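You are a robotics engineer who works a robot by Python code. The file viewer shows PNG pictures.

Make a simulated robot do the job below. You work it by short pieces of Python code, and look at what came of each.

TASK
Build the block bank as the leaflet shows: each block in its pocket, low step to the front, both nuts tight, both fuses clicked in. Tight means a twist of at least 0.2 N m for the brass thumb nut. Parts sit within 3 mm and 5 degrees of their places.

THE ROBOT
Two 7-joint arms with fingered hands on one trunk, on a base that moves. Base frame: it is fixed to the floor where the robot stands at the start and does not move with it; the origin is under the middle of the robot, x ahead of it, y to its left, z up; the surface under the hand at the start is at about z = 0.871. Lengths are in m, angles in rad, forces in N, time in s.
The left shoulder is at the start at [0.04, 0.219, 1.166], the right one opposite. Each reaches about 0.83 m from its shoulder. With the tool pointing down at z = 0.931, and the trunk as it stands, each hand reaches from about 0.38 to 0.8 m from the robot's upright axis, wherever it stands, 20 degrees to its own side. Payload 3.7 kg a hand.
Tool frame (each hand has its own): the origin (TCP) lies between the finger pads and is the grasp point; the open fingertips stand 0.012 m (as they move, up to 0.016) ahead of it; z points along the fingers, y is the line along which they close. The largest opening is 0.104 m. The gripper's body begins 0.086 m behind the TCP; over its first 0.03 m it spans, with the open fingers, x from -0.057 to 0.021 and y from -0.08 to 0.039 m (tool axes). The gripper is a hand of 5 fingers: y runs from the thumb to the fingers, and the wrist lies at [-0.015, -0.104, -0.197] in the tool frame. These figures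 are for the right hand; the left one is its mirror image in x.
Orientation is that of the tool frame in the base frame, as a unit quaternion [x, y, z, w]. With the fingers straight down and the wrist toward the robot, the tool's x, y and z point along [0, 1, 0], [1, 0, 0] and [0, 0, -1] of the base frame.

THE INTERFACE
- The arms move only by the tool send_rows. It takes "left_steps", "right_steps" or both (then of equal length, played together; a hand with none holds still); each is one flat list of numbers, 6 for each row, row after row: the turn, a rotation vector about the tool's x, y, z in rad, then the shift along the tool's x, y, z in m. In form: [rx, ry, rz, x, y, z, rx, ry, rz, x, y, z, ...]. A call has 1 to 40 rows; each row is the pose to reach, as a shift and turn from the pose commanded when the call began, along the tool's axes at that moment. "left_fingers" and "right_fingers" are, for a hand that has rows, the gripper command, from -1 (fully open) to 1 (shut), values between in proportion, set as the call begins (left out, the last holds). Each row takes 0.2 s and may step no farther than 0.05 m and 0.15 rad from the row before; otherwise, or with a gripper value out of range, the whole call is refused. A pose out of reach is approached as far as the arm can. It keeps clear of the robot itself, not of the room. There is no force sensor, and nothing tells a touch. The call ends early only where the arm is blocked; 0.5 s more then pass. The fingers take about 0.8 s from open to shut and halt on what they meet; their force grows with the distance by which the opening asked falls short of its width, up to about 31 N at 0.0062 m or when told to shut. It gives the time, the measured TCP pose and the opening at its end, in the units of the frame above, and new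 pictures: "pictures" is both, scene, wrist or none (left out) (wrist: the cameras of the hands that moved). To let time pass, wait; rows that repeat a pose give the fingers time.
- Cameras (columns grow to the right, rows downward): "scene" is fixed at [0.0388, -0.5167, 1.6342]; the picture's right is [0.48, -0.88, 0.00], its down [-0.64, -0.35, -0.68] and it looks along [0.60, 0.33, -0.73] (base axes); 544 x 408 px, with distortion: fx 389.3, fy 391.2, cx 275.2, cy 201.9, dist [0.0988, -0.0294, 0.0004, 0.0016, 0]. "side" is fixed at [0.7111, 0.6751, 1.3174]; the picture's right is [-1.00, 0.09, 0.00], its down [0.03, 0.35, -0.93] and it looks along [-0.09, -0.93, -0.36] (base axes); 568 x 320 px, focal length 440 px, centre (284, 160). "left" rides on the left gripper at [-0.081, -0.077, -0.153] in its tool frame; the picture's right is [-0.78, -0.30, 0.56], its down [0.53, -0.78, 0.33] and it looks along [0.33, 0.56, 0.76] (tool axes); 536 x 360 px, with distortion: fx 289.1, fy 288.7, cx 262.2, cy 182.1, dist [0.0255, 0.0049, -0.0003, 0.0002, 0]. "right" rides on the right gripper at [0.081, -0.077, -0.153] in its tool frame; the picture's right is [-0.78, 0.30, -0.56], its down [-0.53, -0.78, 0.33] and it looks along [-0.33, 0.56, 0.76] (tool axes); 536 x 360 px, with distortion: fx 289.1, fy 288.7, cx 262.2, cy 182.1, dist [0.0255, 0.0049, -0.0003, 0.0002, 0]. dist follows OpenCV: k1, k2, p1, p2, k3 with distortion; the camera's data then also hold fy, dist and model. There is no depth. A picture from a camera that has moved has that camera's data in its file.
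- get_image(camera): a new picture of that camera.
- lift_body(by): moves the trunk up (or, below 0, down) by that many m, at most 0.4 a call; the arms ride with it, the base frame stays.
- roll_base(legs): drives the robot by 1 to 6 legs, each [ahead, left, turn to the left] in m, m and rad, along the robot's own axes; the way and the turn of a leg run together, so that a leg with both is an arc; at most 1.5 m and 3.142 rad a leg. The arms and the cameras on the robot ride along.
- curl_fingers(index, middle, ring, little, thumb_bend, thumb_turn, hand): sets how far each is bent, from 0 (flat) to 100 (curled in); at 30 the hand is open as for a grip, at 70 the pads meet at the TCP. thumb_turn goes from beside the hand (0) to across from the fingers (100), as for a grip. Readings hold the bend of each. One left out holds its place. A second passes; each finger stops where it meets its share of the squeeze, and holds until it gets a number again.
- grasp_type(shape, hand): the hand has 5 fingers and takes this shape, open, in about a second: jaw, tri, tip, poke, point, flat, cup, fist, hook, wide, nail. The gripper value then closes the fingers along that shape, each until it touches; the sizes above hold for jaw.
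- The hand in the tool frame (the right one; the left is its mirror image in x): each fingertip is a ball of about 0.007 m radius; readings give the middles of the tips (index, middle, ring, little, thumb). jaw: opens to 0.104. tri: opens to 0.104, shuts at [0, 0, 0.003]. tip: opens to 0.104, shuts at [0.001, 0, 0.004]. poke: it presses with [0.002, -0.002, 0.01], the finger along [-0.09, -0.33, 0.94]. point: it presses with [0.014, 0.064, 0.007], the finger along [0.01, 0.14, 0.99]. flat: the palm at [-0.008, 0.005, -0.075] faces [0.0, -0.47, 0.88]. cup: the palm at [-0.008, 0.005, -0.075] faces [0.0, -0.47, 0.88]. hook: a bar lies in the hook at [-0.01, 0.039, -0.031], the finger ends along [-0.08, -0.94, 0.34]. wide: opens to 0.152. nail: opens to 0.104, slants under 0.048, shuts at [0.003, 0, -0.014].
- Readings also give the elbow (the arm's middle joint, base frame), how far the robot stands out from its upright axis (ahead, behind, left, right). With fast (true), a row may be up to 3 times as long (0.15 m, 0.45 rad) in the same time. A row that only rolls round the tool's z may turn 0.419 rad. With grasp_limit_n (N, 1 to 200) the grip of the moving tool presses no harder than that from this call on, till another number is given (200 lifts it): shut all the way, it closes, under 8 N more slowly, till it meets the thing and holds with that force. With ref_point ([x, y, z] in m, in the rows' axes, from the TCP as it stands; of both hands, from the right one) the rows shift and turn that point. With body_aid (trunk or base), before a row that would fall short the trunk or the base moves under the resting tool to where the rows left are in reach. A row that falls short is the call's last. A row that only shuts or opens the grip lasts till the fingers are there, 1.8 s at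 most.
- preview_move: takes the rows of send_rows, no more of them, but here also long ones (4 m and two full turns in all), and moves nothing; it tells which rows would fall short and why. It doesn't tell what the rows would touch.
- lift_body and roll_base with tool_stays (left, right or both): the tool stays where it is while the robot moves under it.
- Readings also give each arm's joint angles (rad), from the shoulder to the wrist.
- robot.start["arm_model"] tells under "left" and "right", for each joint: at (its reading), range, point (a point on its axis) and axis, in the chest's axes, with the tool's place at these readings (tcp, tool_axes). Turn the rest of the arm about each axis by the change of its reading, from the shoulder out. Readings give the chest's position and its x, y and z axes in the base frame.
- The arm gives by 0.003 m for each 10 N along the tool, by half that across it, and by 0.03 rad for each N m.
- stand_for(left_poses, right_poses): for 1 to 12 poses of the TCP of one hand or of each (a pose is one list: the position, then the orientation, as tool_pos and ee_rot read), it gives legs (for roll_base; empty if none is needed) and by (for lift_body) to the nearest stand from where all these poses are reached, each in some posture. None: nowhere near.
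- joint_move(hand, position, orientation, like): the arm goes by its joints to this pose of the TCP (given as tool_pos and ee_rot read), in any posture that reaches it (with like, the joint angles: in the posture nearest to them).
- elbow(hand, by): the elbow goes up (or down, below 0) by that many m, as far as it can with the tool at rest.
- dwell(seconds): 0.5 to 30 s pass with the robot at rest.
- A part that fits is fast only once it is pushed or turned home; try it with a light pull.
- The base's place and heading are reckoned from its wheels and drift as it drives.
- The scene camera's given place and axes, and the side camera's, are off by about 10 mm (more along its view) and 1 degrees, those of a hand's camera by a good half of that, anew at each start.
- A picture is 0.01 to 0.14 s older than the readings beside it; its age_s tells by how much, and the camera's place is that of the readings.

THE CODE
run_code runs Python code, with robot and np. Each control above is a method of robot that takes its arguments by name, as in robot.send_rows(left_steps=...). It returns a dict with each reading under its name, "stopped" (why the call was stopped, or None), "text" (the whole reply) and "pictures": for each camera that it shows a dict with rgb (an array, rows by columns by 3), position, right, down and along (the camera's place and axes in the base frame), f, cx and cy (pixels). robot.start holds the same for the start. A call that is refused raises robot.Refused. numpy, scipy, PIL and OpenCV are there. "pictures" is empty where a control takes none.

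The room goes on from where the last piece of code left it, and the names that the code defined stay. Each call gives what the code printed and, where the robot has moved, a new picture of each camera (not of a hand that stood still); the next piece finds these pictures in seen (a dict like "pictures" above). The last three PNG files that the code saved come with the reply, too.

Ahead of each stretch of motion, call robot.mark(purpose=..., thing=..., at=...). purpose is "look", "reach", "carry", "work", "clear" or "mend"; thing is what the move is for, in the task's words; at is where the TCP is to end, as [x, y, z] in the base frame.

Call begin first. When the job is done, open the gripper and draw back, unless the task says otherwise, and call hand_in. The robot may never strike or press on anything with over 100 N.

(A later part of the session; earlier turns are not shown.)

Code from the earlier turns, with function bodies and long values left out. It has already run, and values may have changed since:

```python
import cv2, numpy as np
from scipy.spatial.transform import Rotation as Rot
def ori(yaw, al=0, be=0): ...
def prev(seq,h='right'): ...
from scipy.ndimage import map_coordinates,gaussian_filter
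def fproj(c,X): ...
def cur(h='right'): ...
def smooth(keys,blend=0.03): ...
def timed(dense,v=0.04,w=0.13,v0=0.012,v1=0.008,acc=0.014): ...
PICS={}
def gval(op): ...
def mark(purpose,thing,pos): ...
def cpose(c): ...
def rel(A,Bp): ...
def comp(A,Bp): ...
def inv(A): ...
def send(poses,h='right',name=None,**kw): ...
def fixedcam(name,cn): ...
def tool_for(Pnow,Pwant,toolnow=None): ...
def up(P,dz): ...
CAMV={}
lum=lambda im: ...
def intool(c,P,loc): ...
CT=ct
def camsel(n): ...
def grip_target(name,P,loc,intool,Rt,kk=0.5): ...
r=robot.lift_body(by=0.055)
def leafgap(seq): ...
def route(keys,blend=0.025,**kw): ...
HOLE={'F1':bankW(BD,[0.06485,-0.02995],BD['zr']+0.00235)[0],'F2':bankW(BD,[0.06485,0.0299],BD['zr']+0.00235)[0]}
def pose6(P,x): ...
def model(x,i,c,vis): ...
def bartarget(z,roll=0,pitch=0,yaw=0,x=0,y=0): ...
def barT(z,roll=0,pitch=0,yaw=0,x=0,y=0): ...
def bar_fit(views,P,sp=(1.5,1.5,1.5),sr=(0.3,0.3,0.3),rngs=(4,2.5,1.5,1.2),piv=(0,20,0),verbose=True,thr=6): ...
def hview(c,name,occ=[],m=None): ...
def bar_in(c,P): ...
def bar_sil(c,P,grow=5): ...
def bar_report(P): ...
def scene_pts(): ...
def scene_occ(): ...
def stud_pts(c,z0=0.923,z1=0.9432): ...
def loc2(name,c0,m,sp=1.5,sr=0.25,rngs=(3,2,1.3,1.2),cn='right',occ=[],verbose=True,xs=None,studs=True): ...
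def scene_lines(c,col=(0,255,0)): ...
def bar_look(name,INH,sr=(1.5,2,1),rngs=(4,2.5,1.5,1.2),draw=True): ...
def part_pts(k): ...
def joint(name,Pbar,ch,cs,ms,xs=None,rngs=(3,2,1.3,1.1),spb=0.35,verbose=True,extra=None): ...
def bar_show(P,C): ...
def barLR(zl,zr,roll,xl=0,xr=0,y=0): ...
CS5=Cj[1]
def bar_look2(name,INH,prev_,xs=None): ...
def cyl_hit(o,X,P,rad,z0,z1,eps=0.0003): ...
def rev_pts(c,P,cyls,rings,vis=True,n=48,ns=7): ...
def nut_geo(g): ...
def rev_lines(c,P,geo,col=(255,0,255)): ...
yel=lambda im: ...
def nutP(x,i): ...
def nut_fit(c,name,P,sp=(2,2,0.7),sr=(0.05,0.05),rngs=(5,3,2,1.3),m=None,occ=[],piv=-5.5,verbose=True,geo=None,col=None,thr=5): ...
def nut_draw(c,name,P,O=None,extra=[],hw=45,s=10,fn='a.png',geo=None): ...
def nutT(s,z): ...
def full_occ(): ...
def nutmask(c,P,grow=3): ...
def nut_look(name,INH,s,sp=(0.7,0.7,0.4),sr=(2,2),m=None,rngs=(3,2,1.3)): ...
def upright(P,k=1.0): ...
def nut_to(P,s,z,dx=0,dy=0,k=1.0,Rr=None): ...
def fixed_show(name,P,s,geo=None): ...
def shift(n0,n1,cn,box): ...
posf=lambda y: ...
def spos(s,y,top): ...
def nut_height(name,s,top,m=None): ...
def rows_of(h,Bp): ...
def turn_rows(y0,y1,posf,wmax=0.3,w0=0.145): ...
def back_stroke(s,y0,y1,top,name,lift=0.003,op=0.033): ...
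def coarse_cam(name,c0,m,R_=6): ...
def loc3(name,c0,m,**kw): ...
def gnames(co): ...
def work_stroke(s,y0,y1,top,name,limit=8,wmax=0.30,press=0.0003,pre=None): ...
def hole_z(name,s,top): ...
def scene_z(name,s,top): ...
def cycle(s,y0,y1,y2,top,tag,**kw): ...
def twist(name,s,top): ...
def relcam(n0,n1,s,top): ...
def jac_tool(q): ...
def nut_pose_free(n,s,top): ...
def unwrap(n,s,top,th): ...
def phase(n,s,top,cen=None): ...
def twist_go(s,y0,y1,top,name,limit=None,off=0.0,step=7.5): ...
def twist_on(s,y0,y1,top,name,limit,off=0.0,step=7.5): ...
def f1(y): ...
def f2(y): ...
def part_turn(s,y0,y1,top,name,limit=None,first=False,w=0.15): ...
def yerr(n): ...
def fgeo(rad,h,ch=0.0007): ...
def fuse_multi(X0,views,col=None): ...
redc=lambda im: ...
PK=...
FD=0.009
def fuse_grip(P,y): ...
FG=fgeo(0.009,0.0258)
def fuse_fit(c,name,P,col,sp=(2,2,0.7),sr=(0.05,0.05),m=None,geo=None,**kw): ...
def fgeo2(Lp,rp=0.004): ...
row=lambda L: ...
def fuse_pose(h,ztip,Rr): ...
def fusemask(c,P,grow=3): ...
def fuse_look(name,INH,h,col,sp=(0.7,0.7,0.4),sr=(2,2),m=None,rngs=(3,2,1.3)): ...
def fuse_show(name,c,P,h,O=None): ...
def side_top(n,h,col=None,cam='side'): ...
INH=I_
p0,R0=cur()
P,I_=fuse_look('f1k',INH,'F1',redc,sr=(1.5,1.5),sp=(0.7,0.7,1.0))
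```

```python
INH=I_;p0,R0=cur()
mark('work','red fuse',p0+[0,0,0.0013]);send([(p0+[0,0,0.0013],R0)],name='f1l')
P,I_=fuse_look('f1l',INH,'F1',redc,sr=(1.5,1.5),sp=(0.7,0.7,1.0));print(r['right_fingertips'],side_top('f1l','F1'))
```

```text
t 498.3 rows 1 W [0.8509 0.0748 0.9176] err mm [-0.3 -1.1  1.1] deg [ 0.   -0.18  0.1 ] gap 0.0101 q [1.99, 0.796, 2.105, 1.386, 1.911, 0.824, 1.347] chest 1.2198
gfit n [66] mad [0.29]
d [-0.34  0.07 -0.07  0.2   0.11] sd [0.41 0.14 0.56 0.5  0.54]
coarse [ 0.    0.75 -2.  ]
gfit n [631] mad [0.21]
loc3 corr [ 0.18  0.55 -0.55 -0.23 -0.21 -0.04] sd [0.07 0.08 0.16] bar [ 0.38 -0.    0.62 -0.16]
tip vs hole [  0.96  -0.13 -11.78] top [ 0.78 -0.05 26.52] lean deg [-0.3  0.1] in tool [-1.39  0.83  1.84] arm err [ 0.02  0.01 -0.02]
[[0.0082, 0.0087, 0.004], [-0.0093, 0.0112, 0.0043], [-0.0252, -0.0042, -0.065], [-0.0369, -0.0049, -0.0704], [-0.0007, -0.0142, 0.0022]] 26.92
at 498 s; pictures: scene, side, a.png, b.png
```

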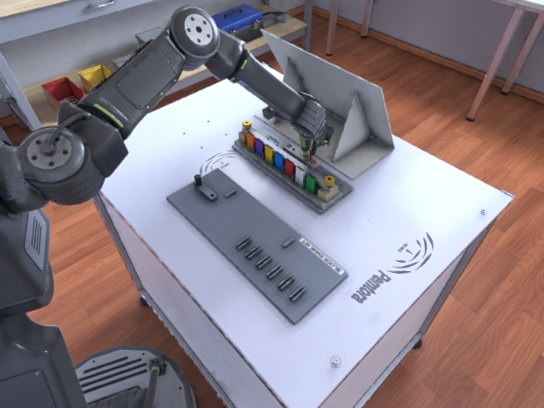

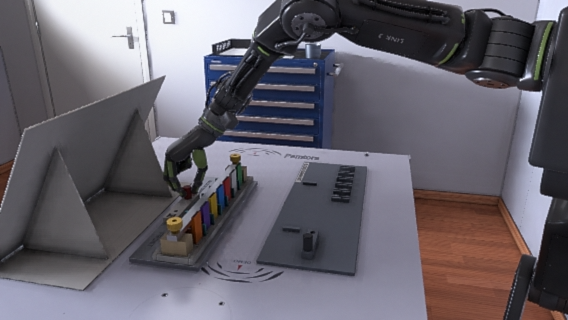

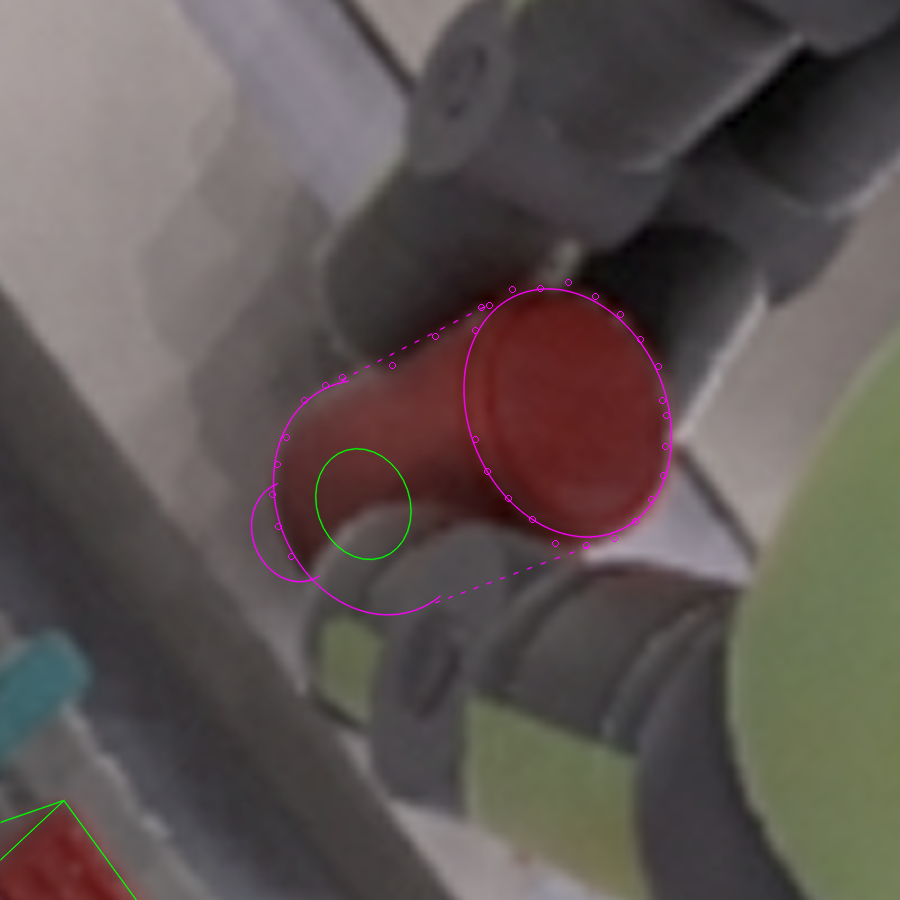

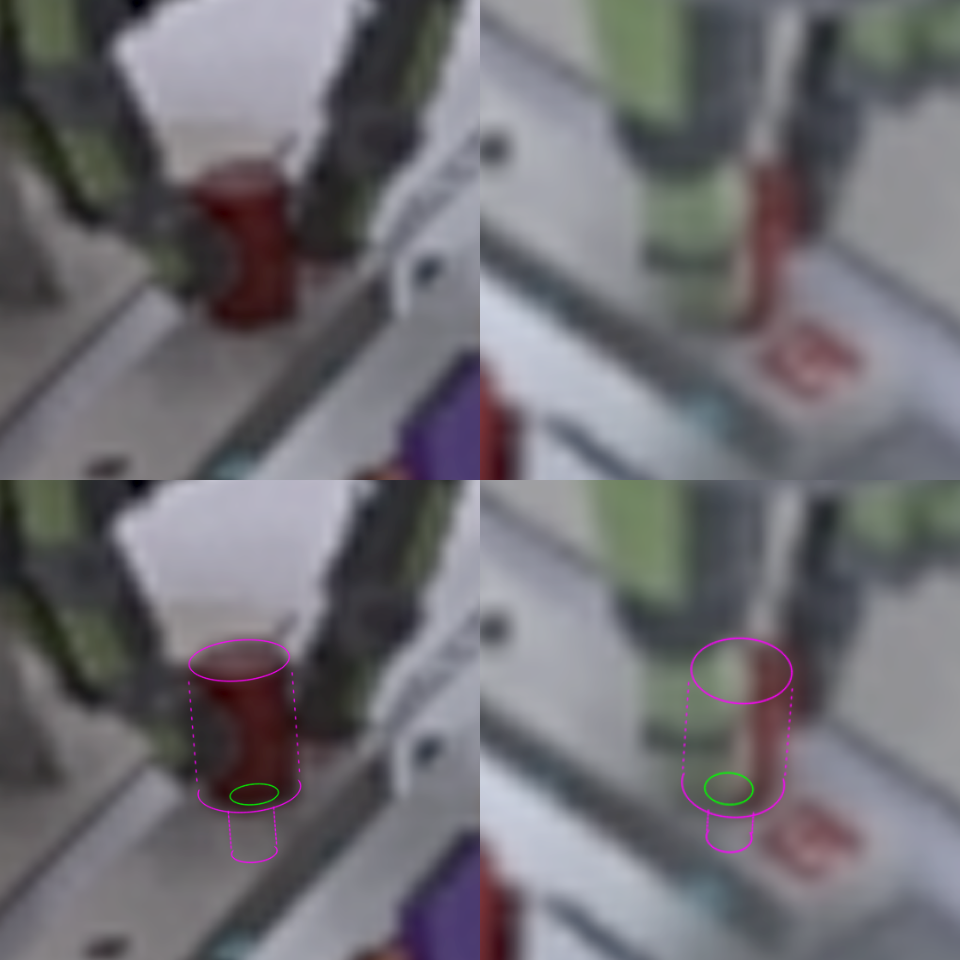

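```python
p0,R0=cur();mark('clear','red fuse',p0+[0,0,0.03]);send([(p0+[0,0,-0.0008],R0)],fing=gval(0.030),limit=10,name='f1r');print(side_top('f1r','F1'))
yp=55;PKc=(PK[0]+[-0.0007,-0.0005,0],PK[1]);G=fuse_grip(PKc,yp);Rt=G[1]
k0=(np.r_[p0[:2],0.995],R0);k2=(np.r_[0.3*p0[:2]+0.7*G[0][:2],0.998],ori(50))
seq=route([k0,k2,up(G,0.055),up(G,0.026)],blend=0.03)
for s_ in seq:print(np.round(s_[0],3),end=' ')
mark('reach','black fuse',G[0]);send(seq,name='f2a');print(side_top('f2a','F1'))
c0=camsel('f2a');CAMV['f2a']=c0;P,O=fuse_fit(c0,'f2a',PKc,lum,sp=(3,3,0.7));print(P[0],intool(c0,P,[0,0,-FD]));nut_draw(c0,'f2a',P,O,geo=FG);PF=P
```

```text
t 499.6 rows 1 W [0.8523 0.0744 0.9179] err mm [ 1.1 -1.5  2.2] deg [-0.21 -0.08 -0.06] gap 0.0298 q [1.99, 0.796, 2.105, 1.386, 1.909, 0.822, 1.349] chest 1.2199
26.93
rows 13 leaflet gap 0.056 every row is in reach
[0.851 0.076 0.931] [0.851 0.076 0.96 ] [0.837 0.083 0.993] [0.802 0.099 0.996] [0.766 0.116 0.996] [0.73  0.133 0.997] [0.694 0.15  0.997] [0.658 0.167 0.996] [0.623 0.184 0.988] [0.594 0.198 0.978] [0.572 0.208 0.967] [0.569 0.21  0.95 ] [0.569 0.21  0.94 ] t 503.3 rows 13 W [0.5685 0.209  0.94  ] err mm [-0.4 -0.6 -0.3] deg [ 0.02  0.11 -0.06] gap 0.0298 q [2.131, 0.211, 2.234, 2.405, 2.239, 1.175, 0.506] chest 1.2203
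20.24
gfit n [69] mad [0.28]
d [ 2.03 -0.2  -0.72 -0.   -0.01] sd [0.37 0.13 0.58 0.05 0.05]
[0.5707 0.2096 0.9189] [-1.51  1.38 30.26]
at 503 s; pictures: scene, right, side, a.png
```

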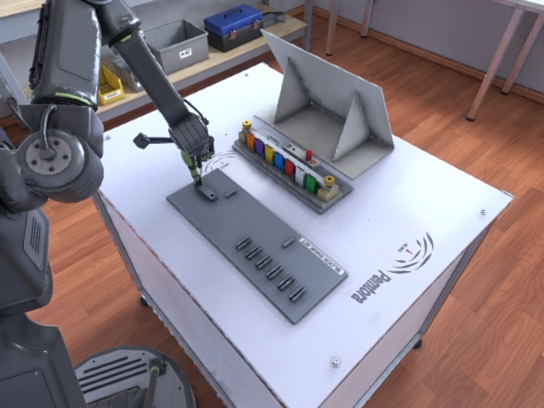

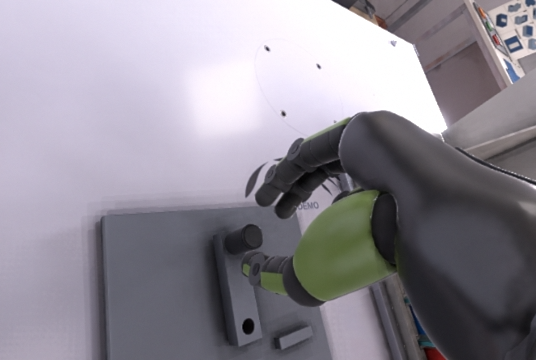

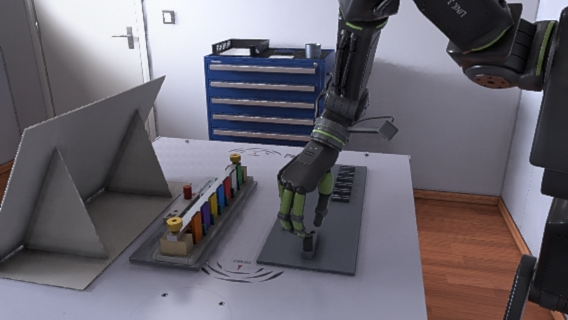

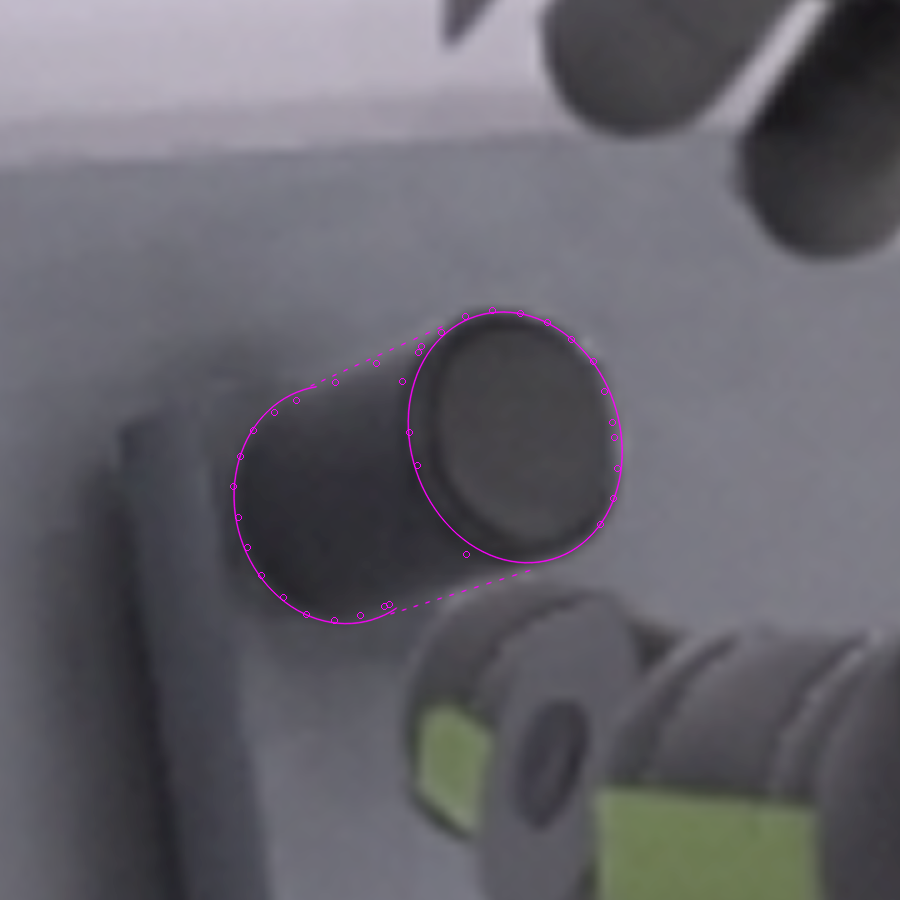

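```python
print([(n,side_top(n,'F1',redc)) for n in('f1h','f1j','f1r','f2a')])
G=grip_target('f2a',PF,[0,0,-FD],np.array([-0.0010,0.0004,0.0034]),Rt,kk=0.25);print(G[0])
seq=timed(smooth([cur(),(np.r_[G[0][:2],G[0][2]+0.014],Rt),G]),v=0.012,v0=0.008,v1=0.004)
mark('reach','black fuse',G[0]);send(seq,name='f2b')
c0=camsel('f2b');CAMV['f2b']=c0;P,O=fuse_fit(c0,'f2b',PF,lum,sp=(3,3,0.7));it=intool(c0,P,[0,0,-FD]);print(P[0],it,r['right_fingertips']);nut_draw(c0,'f2b',P,O,geo=FG);PF=P
```

```text
[('f1h', 29.37), ('f1j', 26.57), ('f1r', 24.98), ('f2a', 26.62)]
[0.5698 0.21   0.9134]
t 504.3 rows 3 W [0.5704 0.2096 0.9122] err mm [ 0.6 -0.5 -1.2] deg [0.02 0.11 0.04] gap 0.0298 q [2.044, 0.258, 2.304, 2.363, 2.318, 1.201, 0.461] chest 1.2203
gfit n [53] mad [0.33]
d [ 0.34  0.86 -0.03  0.    0.  ] sd [0.43 0.14 0.59 0.05 0.05]
[0.571  0.2104 0.9189] [-0.41  1.05  2.94] [[0.0071, 0.022, 0.0042], [-0.0085, 0.022, 0.0038], [-0.0247, -0.0064, -0.0558], [-0.0359, -0.0082, -0.0621], [0.0006, -0.0219, 0.0028]]
at 504 s; pictures: scene, right, side, a.png
```

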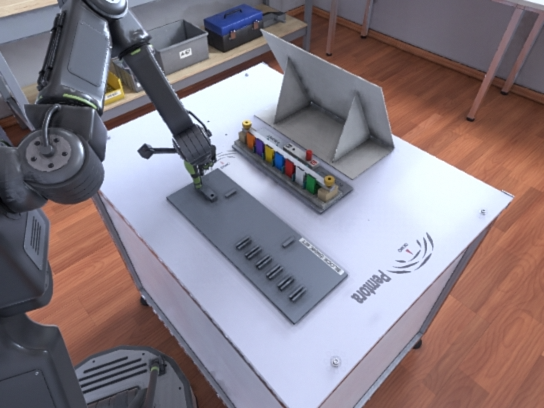

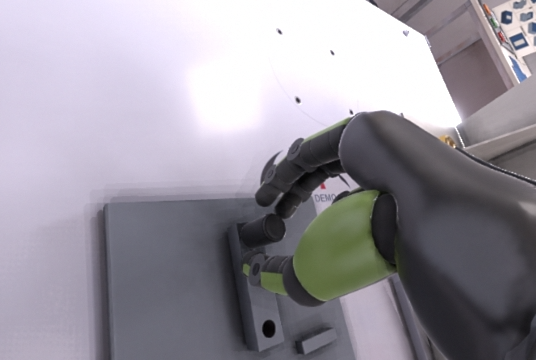

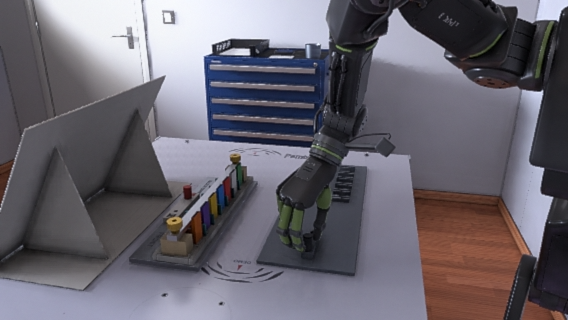

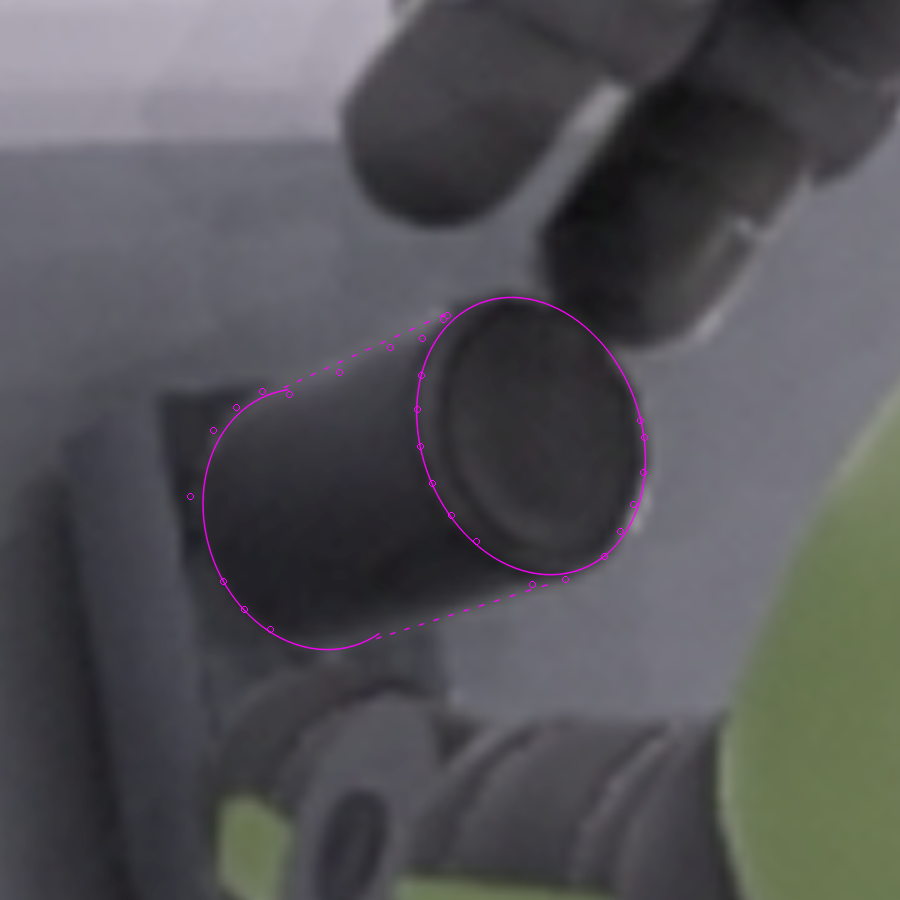

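```python
G=cur();send([G],fing=1,limit=10,name='f2c');print(r['right_fingertips'])
assert 0.006<r['right_finger_gap']<0.021
c0=camsel('f2c');Tn=comp(cpose(c0),inv(CT));P=(Tn[0]+Tn[1].apply([-0.0013,0.0004,0.0028])+[0,0,FD],Rot.identity());INH=rel(cpose(c0),P)
Pw=fuse_pose('F2',6,Rot.from_euler('z',25-55,degrees=True));T6=tool_for(P,Pw,Tn);T6=(T6[0]+[0.0005,0,-0.0005],ori(25));print(T6[0])
p0=G[0];k1=(np.r_[0.6*p0[:2]+0.4*T6[0][:2],1.012],ori(45))
seq=[up(G,0.003),up(G,0.009)]+timed(smooth([up(G,0.009),up(G,0.07),k1,(np.r_[T6[0][:2],1.012],T6[1]),T6],0.035),v0=0.008,v1=0.005);print(len(seq),leafgap(seq),prev(seq)[:40])
for s_ in seq:print(np.round(s_[0],3),end=' ')
mark('carry','black fuse',T6[0]);send(seq,name='f2e');print(r['right_fingertips'])
P,I_=fuse_look('f2e',INH,'F2',lum,sp=(1,1,0.5))
```

```text
t 505.6 rows 1 W [0.57   0.2095 0.9125] err mm [ 0.2 -0.6 -0.9] deg [ 0.02  0.11 -0.06] gap 0.0072 q [2.044, 0.257, 2.304, 2.365, 2.316, 1.201, 0.463] chest 1.2203
[[0.0088, 0.0116, 0.0054], [-0.0094, 0.0125, 0.0036], [-0.025, -0.0074, -0.0566], [-0.0361, -0.0074, -0.0642], [-0.0011, -0.0134, 0.0024]]
[0.8518 0.136  0.9347]
16 0.057 every row is in reach
right fingertips a
[0.57  0.21  0.916] [0.57  0.21  0.922] [0.57  0.21  0.934] [0.57  0.21  0.958] [0.588 0.205 0.987] [0.624 0.196 0.997] [0.66  0.186 1.006] [0.696 0.177 1.011] [0.733 0.167 1.012] [0.77  0.158 1.012] [0.806 0.148 1.012] [0.841 0.139 1.006] [0.852 0.136 0.979] [0.852 0.136 0.957] [0.852 0.136 0.942] [0.852 0.136 0.935] t 510.0 rows 16 W [0.8514 0.1359 0.9352] err mm [-0.4 -0.   0.5] deg [-0.15 -0.06 -0.02] gap 0.007 q [1.99, 0.635, 2.124, 1.422, 1.878, 0.737, 1.47] chest 1.2211
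[[0.0088, 0.0116, 0.0054], [-0.0084, 0.0112, 0.0031], [-0.0244, -0.0036, -0.066], [-0.037, -0.0061, -0.0699], [0.0008, -0.0131, 0.0029]]
gfit n [63] mad [0.33]
d [ 0.3   1.88  0.14 -0.69 -0.49] sd [0.32 0.12 0.44 0.49 0.58]
coarse [-0.75  0.75  2.  ]
gfit n [633] mad [0.21]
loc3 corr [-0.03  0.93  0.24 -0.32 -0.41  0.06] sd [0.08 0.11 0.19] bar [ 0.41  0.    0.55 -0.07]
tip vs hole [1.77 1.72 6.13] top [ 1.39  2.57 44.42] lean deg [-0.6  1.3] in tool [-0.47  2.11  2.66] arm err [-0.24  0.91  0.47]
at 510 s; pictures: scene, right, side, a.png, b.png
```

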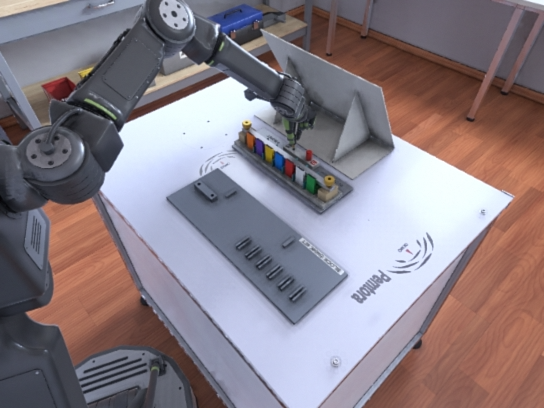

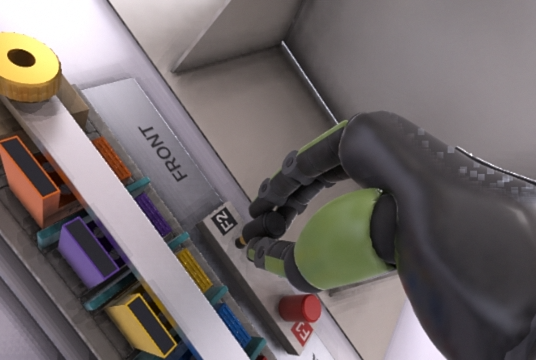

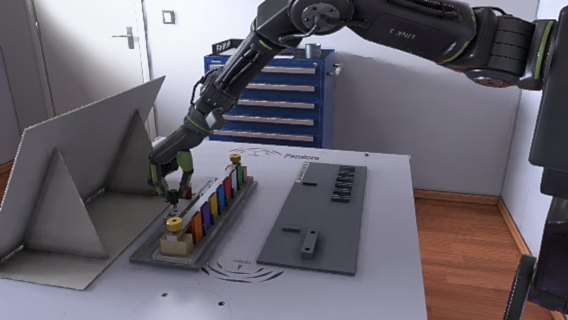

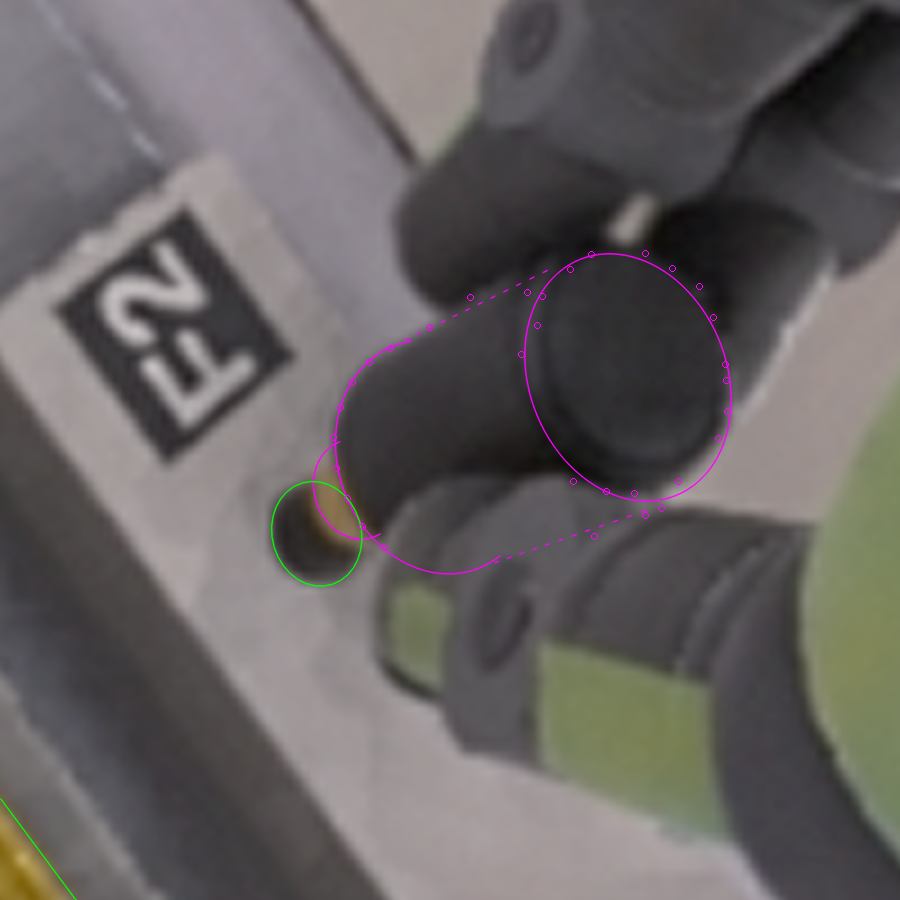

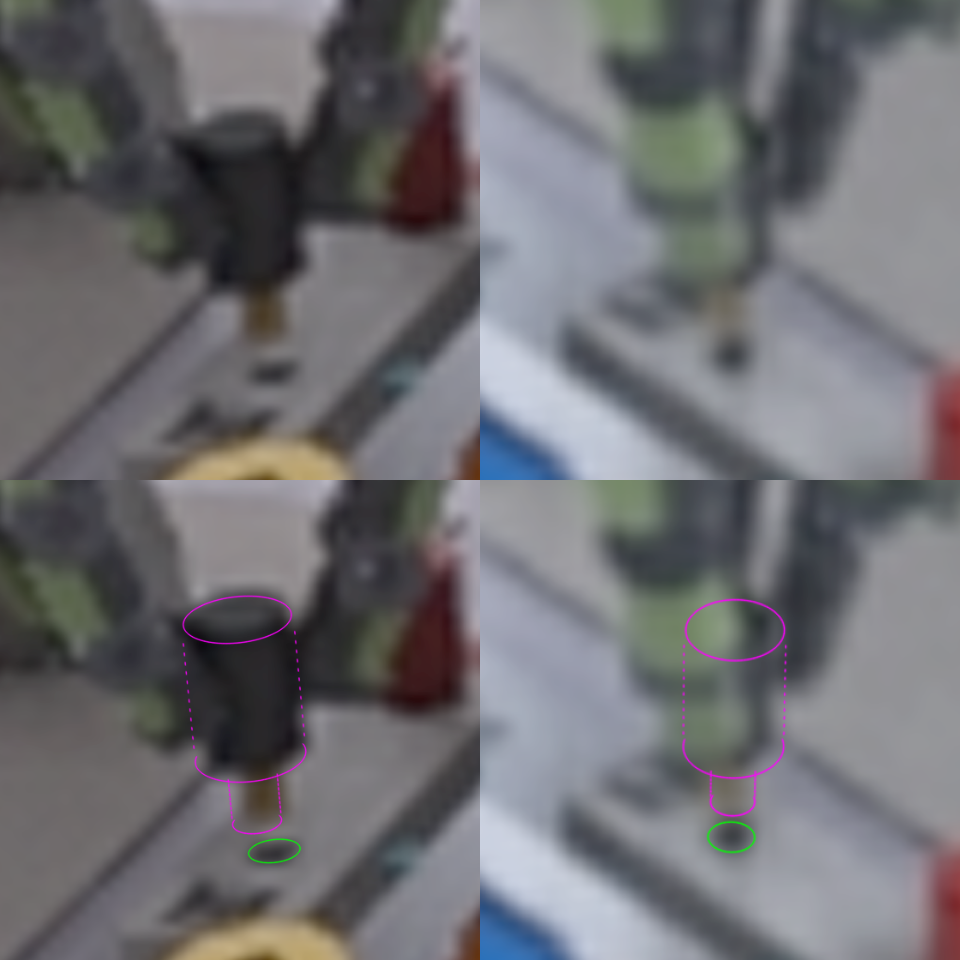

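```python
INH=I_;d=np.array([-0.0008,-0.0015,-0.0048]);p0,R0=cur()
mark('carry','black fuse',p0+d);send([(p0+d*[0.8,0.8,0.55],R0),(p0+d,R0)],name='f2f')
P,I_=fuse_look('f2f',INH,'F2',lum,sr=(0.5,0.5),sp=(0.3,0.3,0.3))
```

```text
t 510.8 rows 2 W [0.8499 0.1329 0.9319] err mm [-1.1 -1.6  2. ] deg [-0.1   0.05 -0.09] gap 0.007 q [1.983, 0.644, 2.131, 1.424, 1.89, 0.738, 1.452] chest 1.2211
gfit n [67] mad [0.29]
d [-0.1   0.35 -0.01 -0.68 -0.34] sd [0.18 0.1  0.24 0.36 0.37]
coarse [-0.75  0.    2.  ]
gfit n [637] mad [0.21]
loc3 corr [-0.13 -0.09  1.1  -0.3  -0.39  0.1 ] sd [0.07 0.11 0.19] bar [ 0.32  0.    0.67 -0.05]
tip vs hole [ 0.55 -1.58  2.94] top [ 0.25 -0.25 41.21] lean deg [-0.4  2. ] in tool [-0.19  2.34  2.68] arm err [-0.69 -0.88  2.08]
at 511 s; pictures: scene, right, side, a.png, b.png
```

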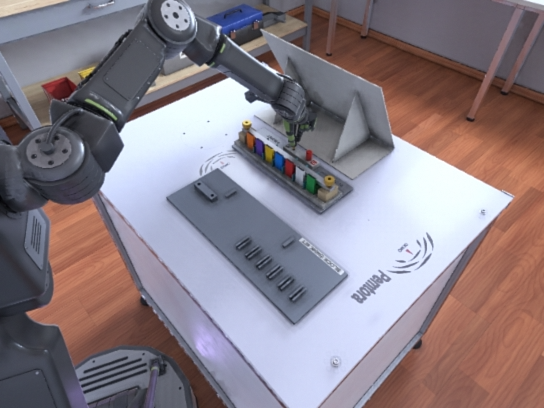

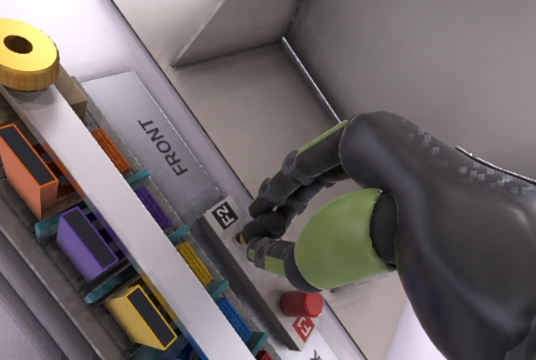

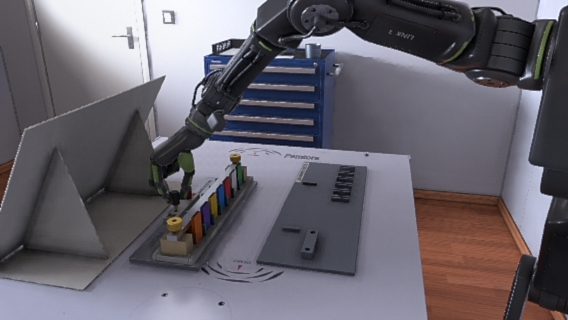

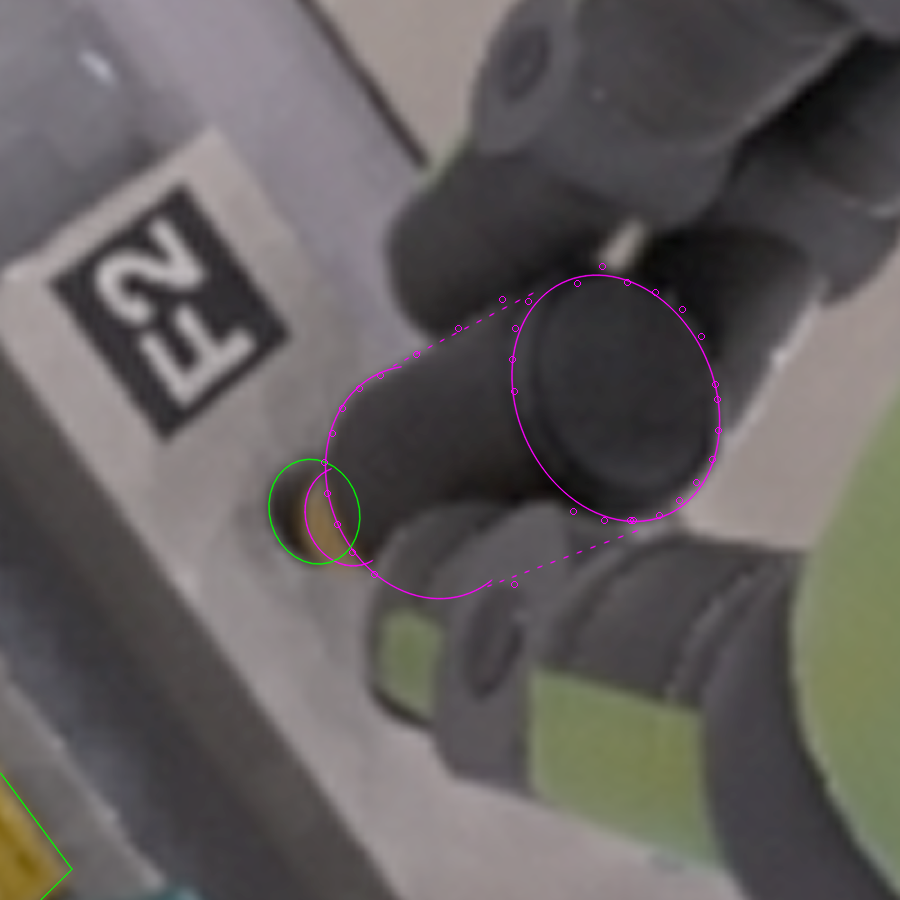

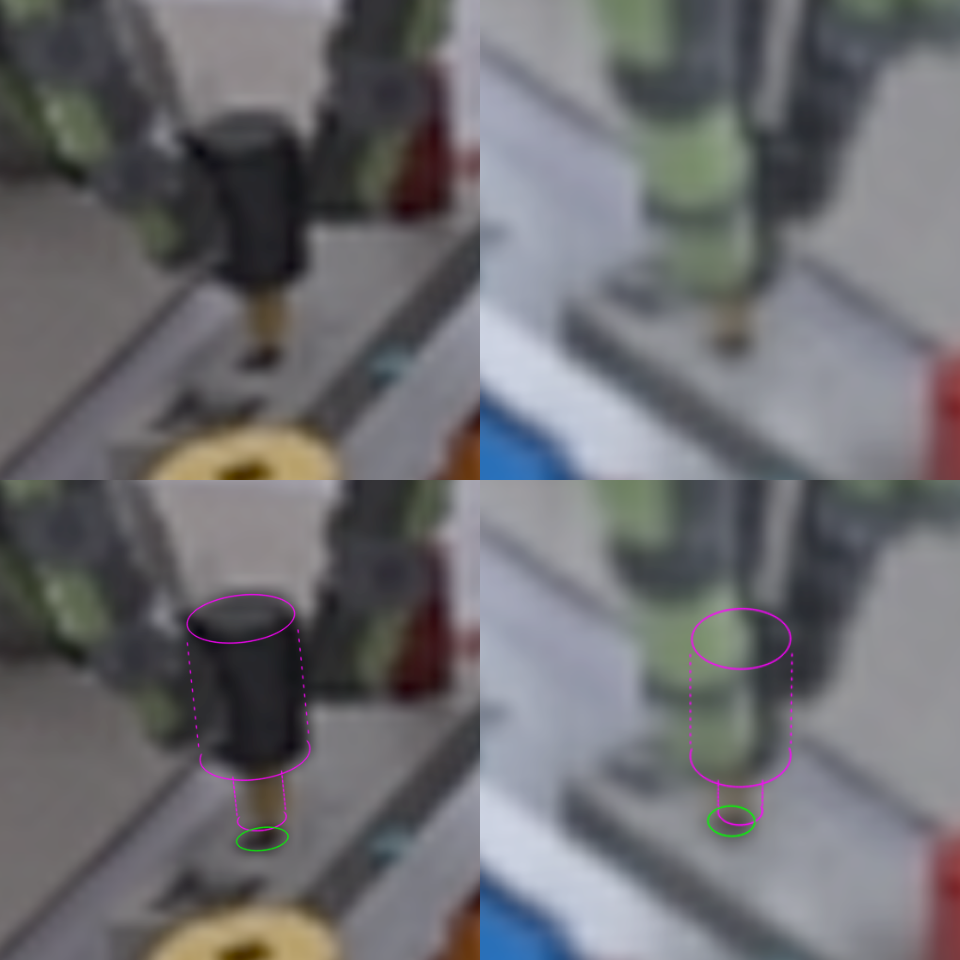

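```python
INH=I_;p0,R0=cur();d=np.array([0.0003,0.0006,0])
mark('carry','black fuse',p0+d+[0,0,-0.0075]);send([(p0+d+[0,0,z],R0) for z in(-0.0012,-0.003,-0.005,-0.0075)],name='f2g')
P,I_=fuse_look('f2g',INH,'F2',lum,sr=(1,1),sp=(0.5,0.5,0.4));print([(n,side_top(n,'F2')) for n in('f2f','f2g')])
```

```text
t 511.9 rows 4 W [0.8511 0.1348 0.9248] err mm [-0.2 -0.3  2.4] deg [-0.2  -0.16 -0.02] gap 0.0071 q [1.963, 0.648, 2.152, 1.414, 1.908, 0.726, 1.443] chest 1.2212
gfit n [66] mad [0.29]
d [ 0.    0.13  0.   -1.78 -1.93] sd [0.24 0.11 0.33 0.48 0.48]
coarse [-0.75  1.5   0.  ]
gfit n [607] mad [0.2]
loc3 corr [-0.32  1.11  1.16 -0.37 -0.47  0.04] sd [0.07 0.1  0.19] bar [ 0.29  0.    0.69 -0.03]
tip vs hole [ 1.68 -0.35 -4.23] top [ 0.73  2.72 33.94] lean deg [-1.4  4.6] in tool [-0.12  2.45  2.68] arm err [-0.43  0.98  2.33]
[('f2f', 42.34), ('f2g', 33.47)]
at 512 s; pictures: scene, right, side, a.png, b.png
```

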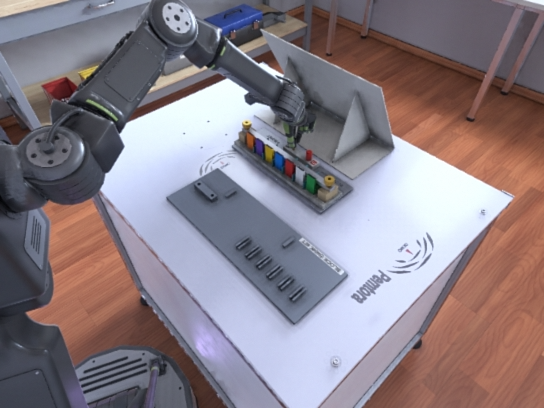

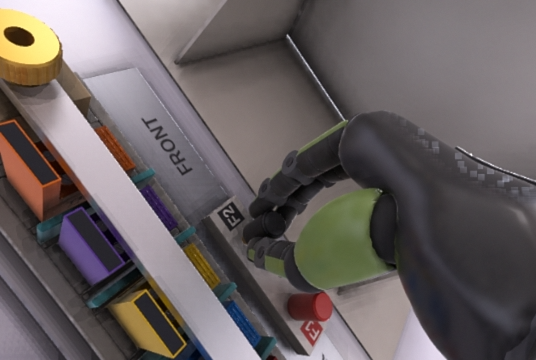

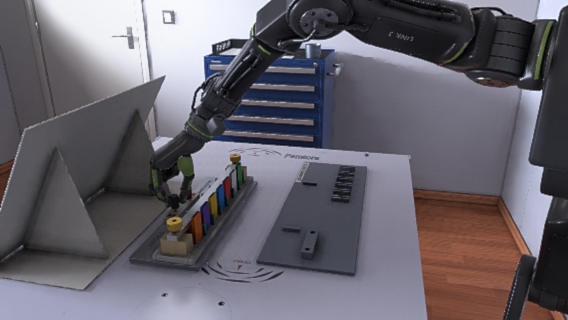

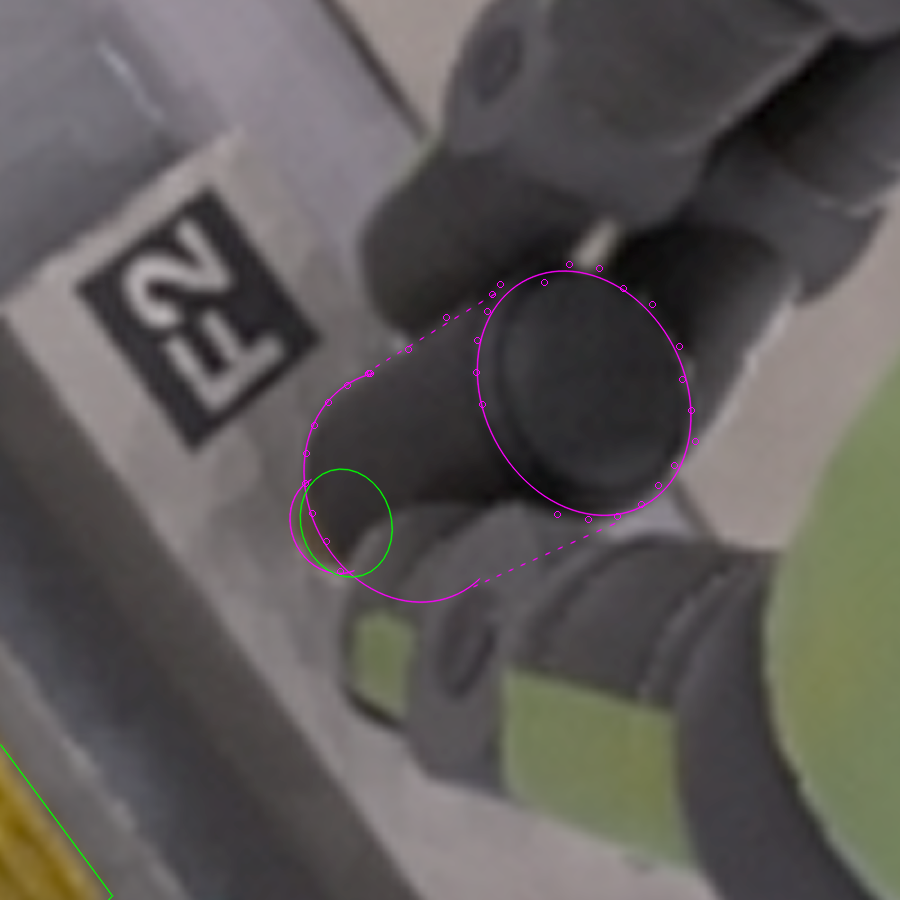

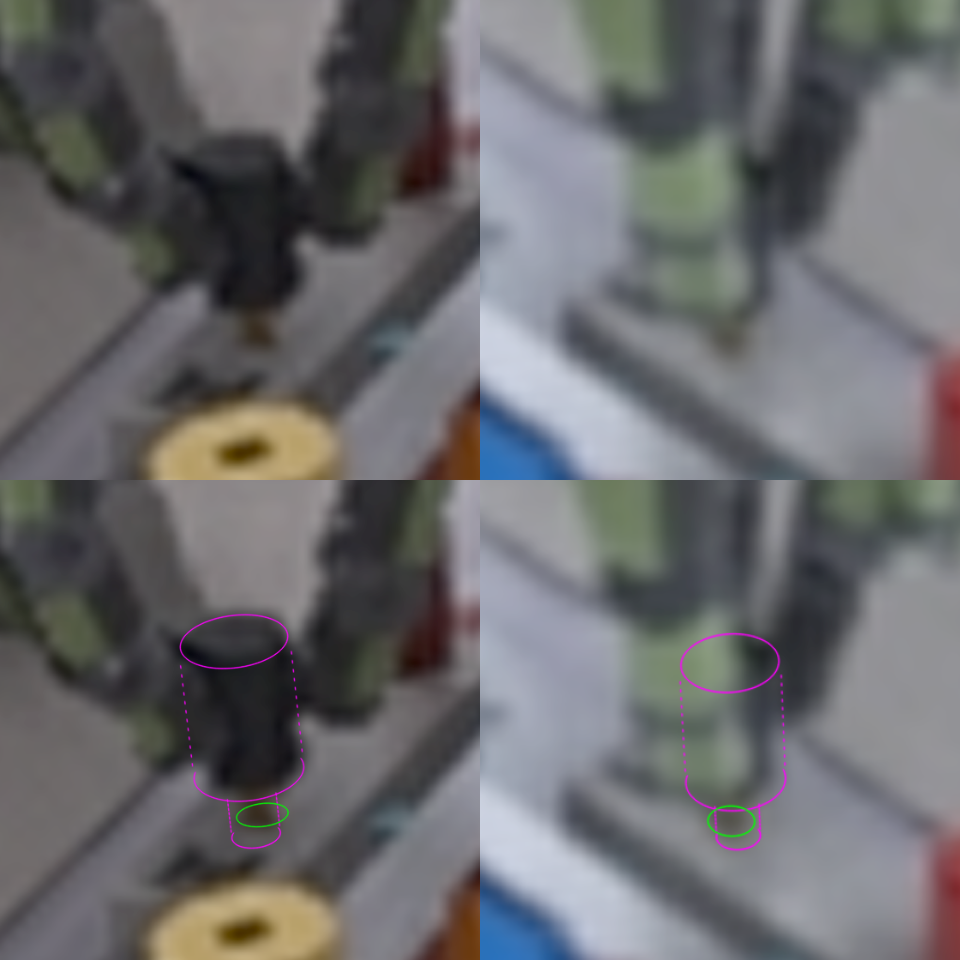

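```python
INH=I_;p0,R0=cur();d=np.array([0.0,-0.0012,0])
mark('work','black fuse',p0+d+[0,0,-0.007]);send([(p0+d+[0,0,z],R0) for z in(-0.001,-0.003,-0.005,-0.007)],name='f2h')
P,I_=fuse_look('f2h',INH,'F2',lum,sr=(3,3),sp=(0.5,0.5,0.6),rngs=(4,2.5,1.5));print([(n,side_top(n,'F2')) for n in('f2g','f2h')],r['right_fingertips'])
```

```text
t 512.8 rows 4 W [0.8507 0.1354 0.9206] err mm [-0.7  1.5  5.2] deg [ 0.01 -0.26  0.15] gap 0.0075 q [1.951, 0.661, 2.162, 1.401, 1.915, 0.726, 1.435] chest 1.2218
gfit n [60] mad [0.34]
d [ 0.31 -0.09  0.2   0.37  1.41] sd [0.29 0.13 0.43 0.57 0.6 ]
coarse [0.   0.75 2.  ]
gfit n [588] mad [0.21]
loc3 corr [ 0.38  0.46  2.24 -0.18 -0.49  0.11] sd [0.07 0.1  0.19] bar [ 0.3   0.    0.69 -0.05]
tip vs hole [ 1.85 -0.84 -8.57] top [ 1.56  1.36 29.67] lean deg [-0.4  3.3] in tool [-0.41  2.55  2.46] arm err [0.02 1.23 4.82]
[('f2g', 33.47), ('f2h', 30.85)] [[0.0088, 0.0109, 0.0052], [-0.0084, 0.0112, 0.0031], [-0.0244, -0.0036, -0.066], [-0.037, -0.0061, -0.0699], [0.0008, -0.0131, 0.0029]]
at 513 s; pictures: scene, right, side, a.png, b.png
```

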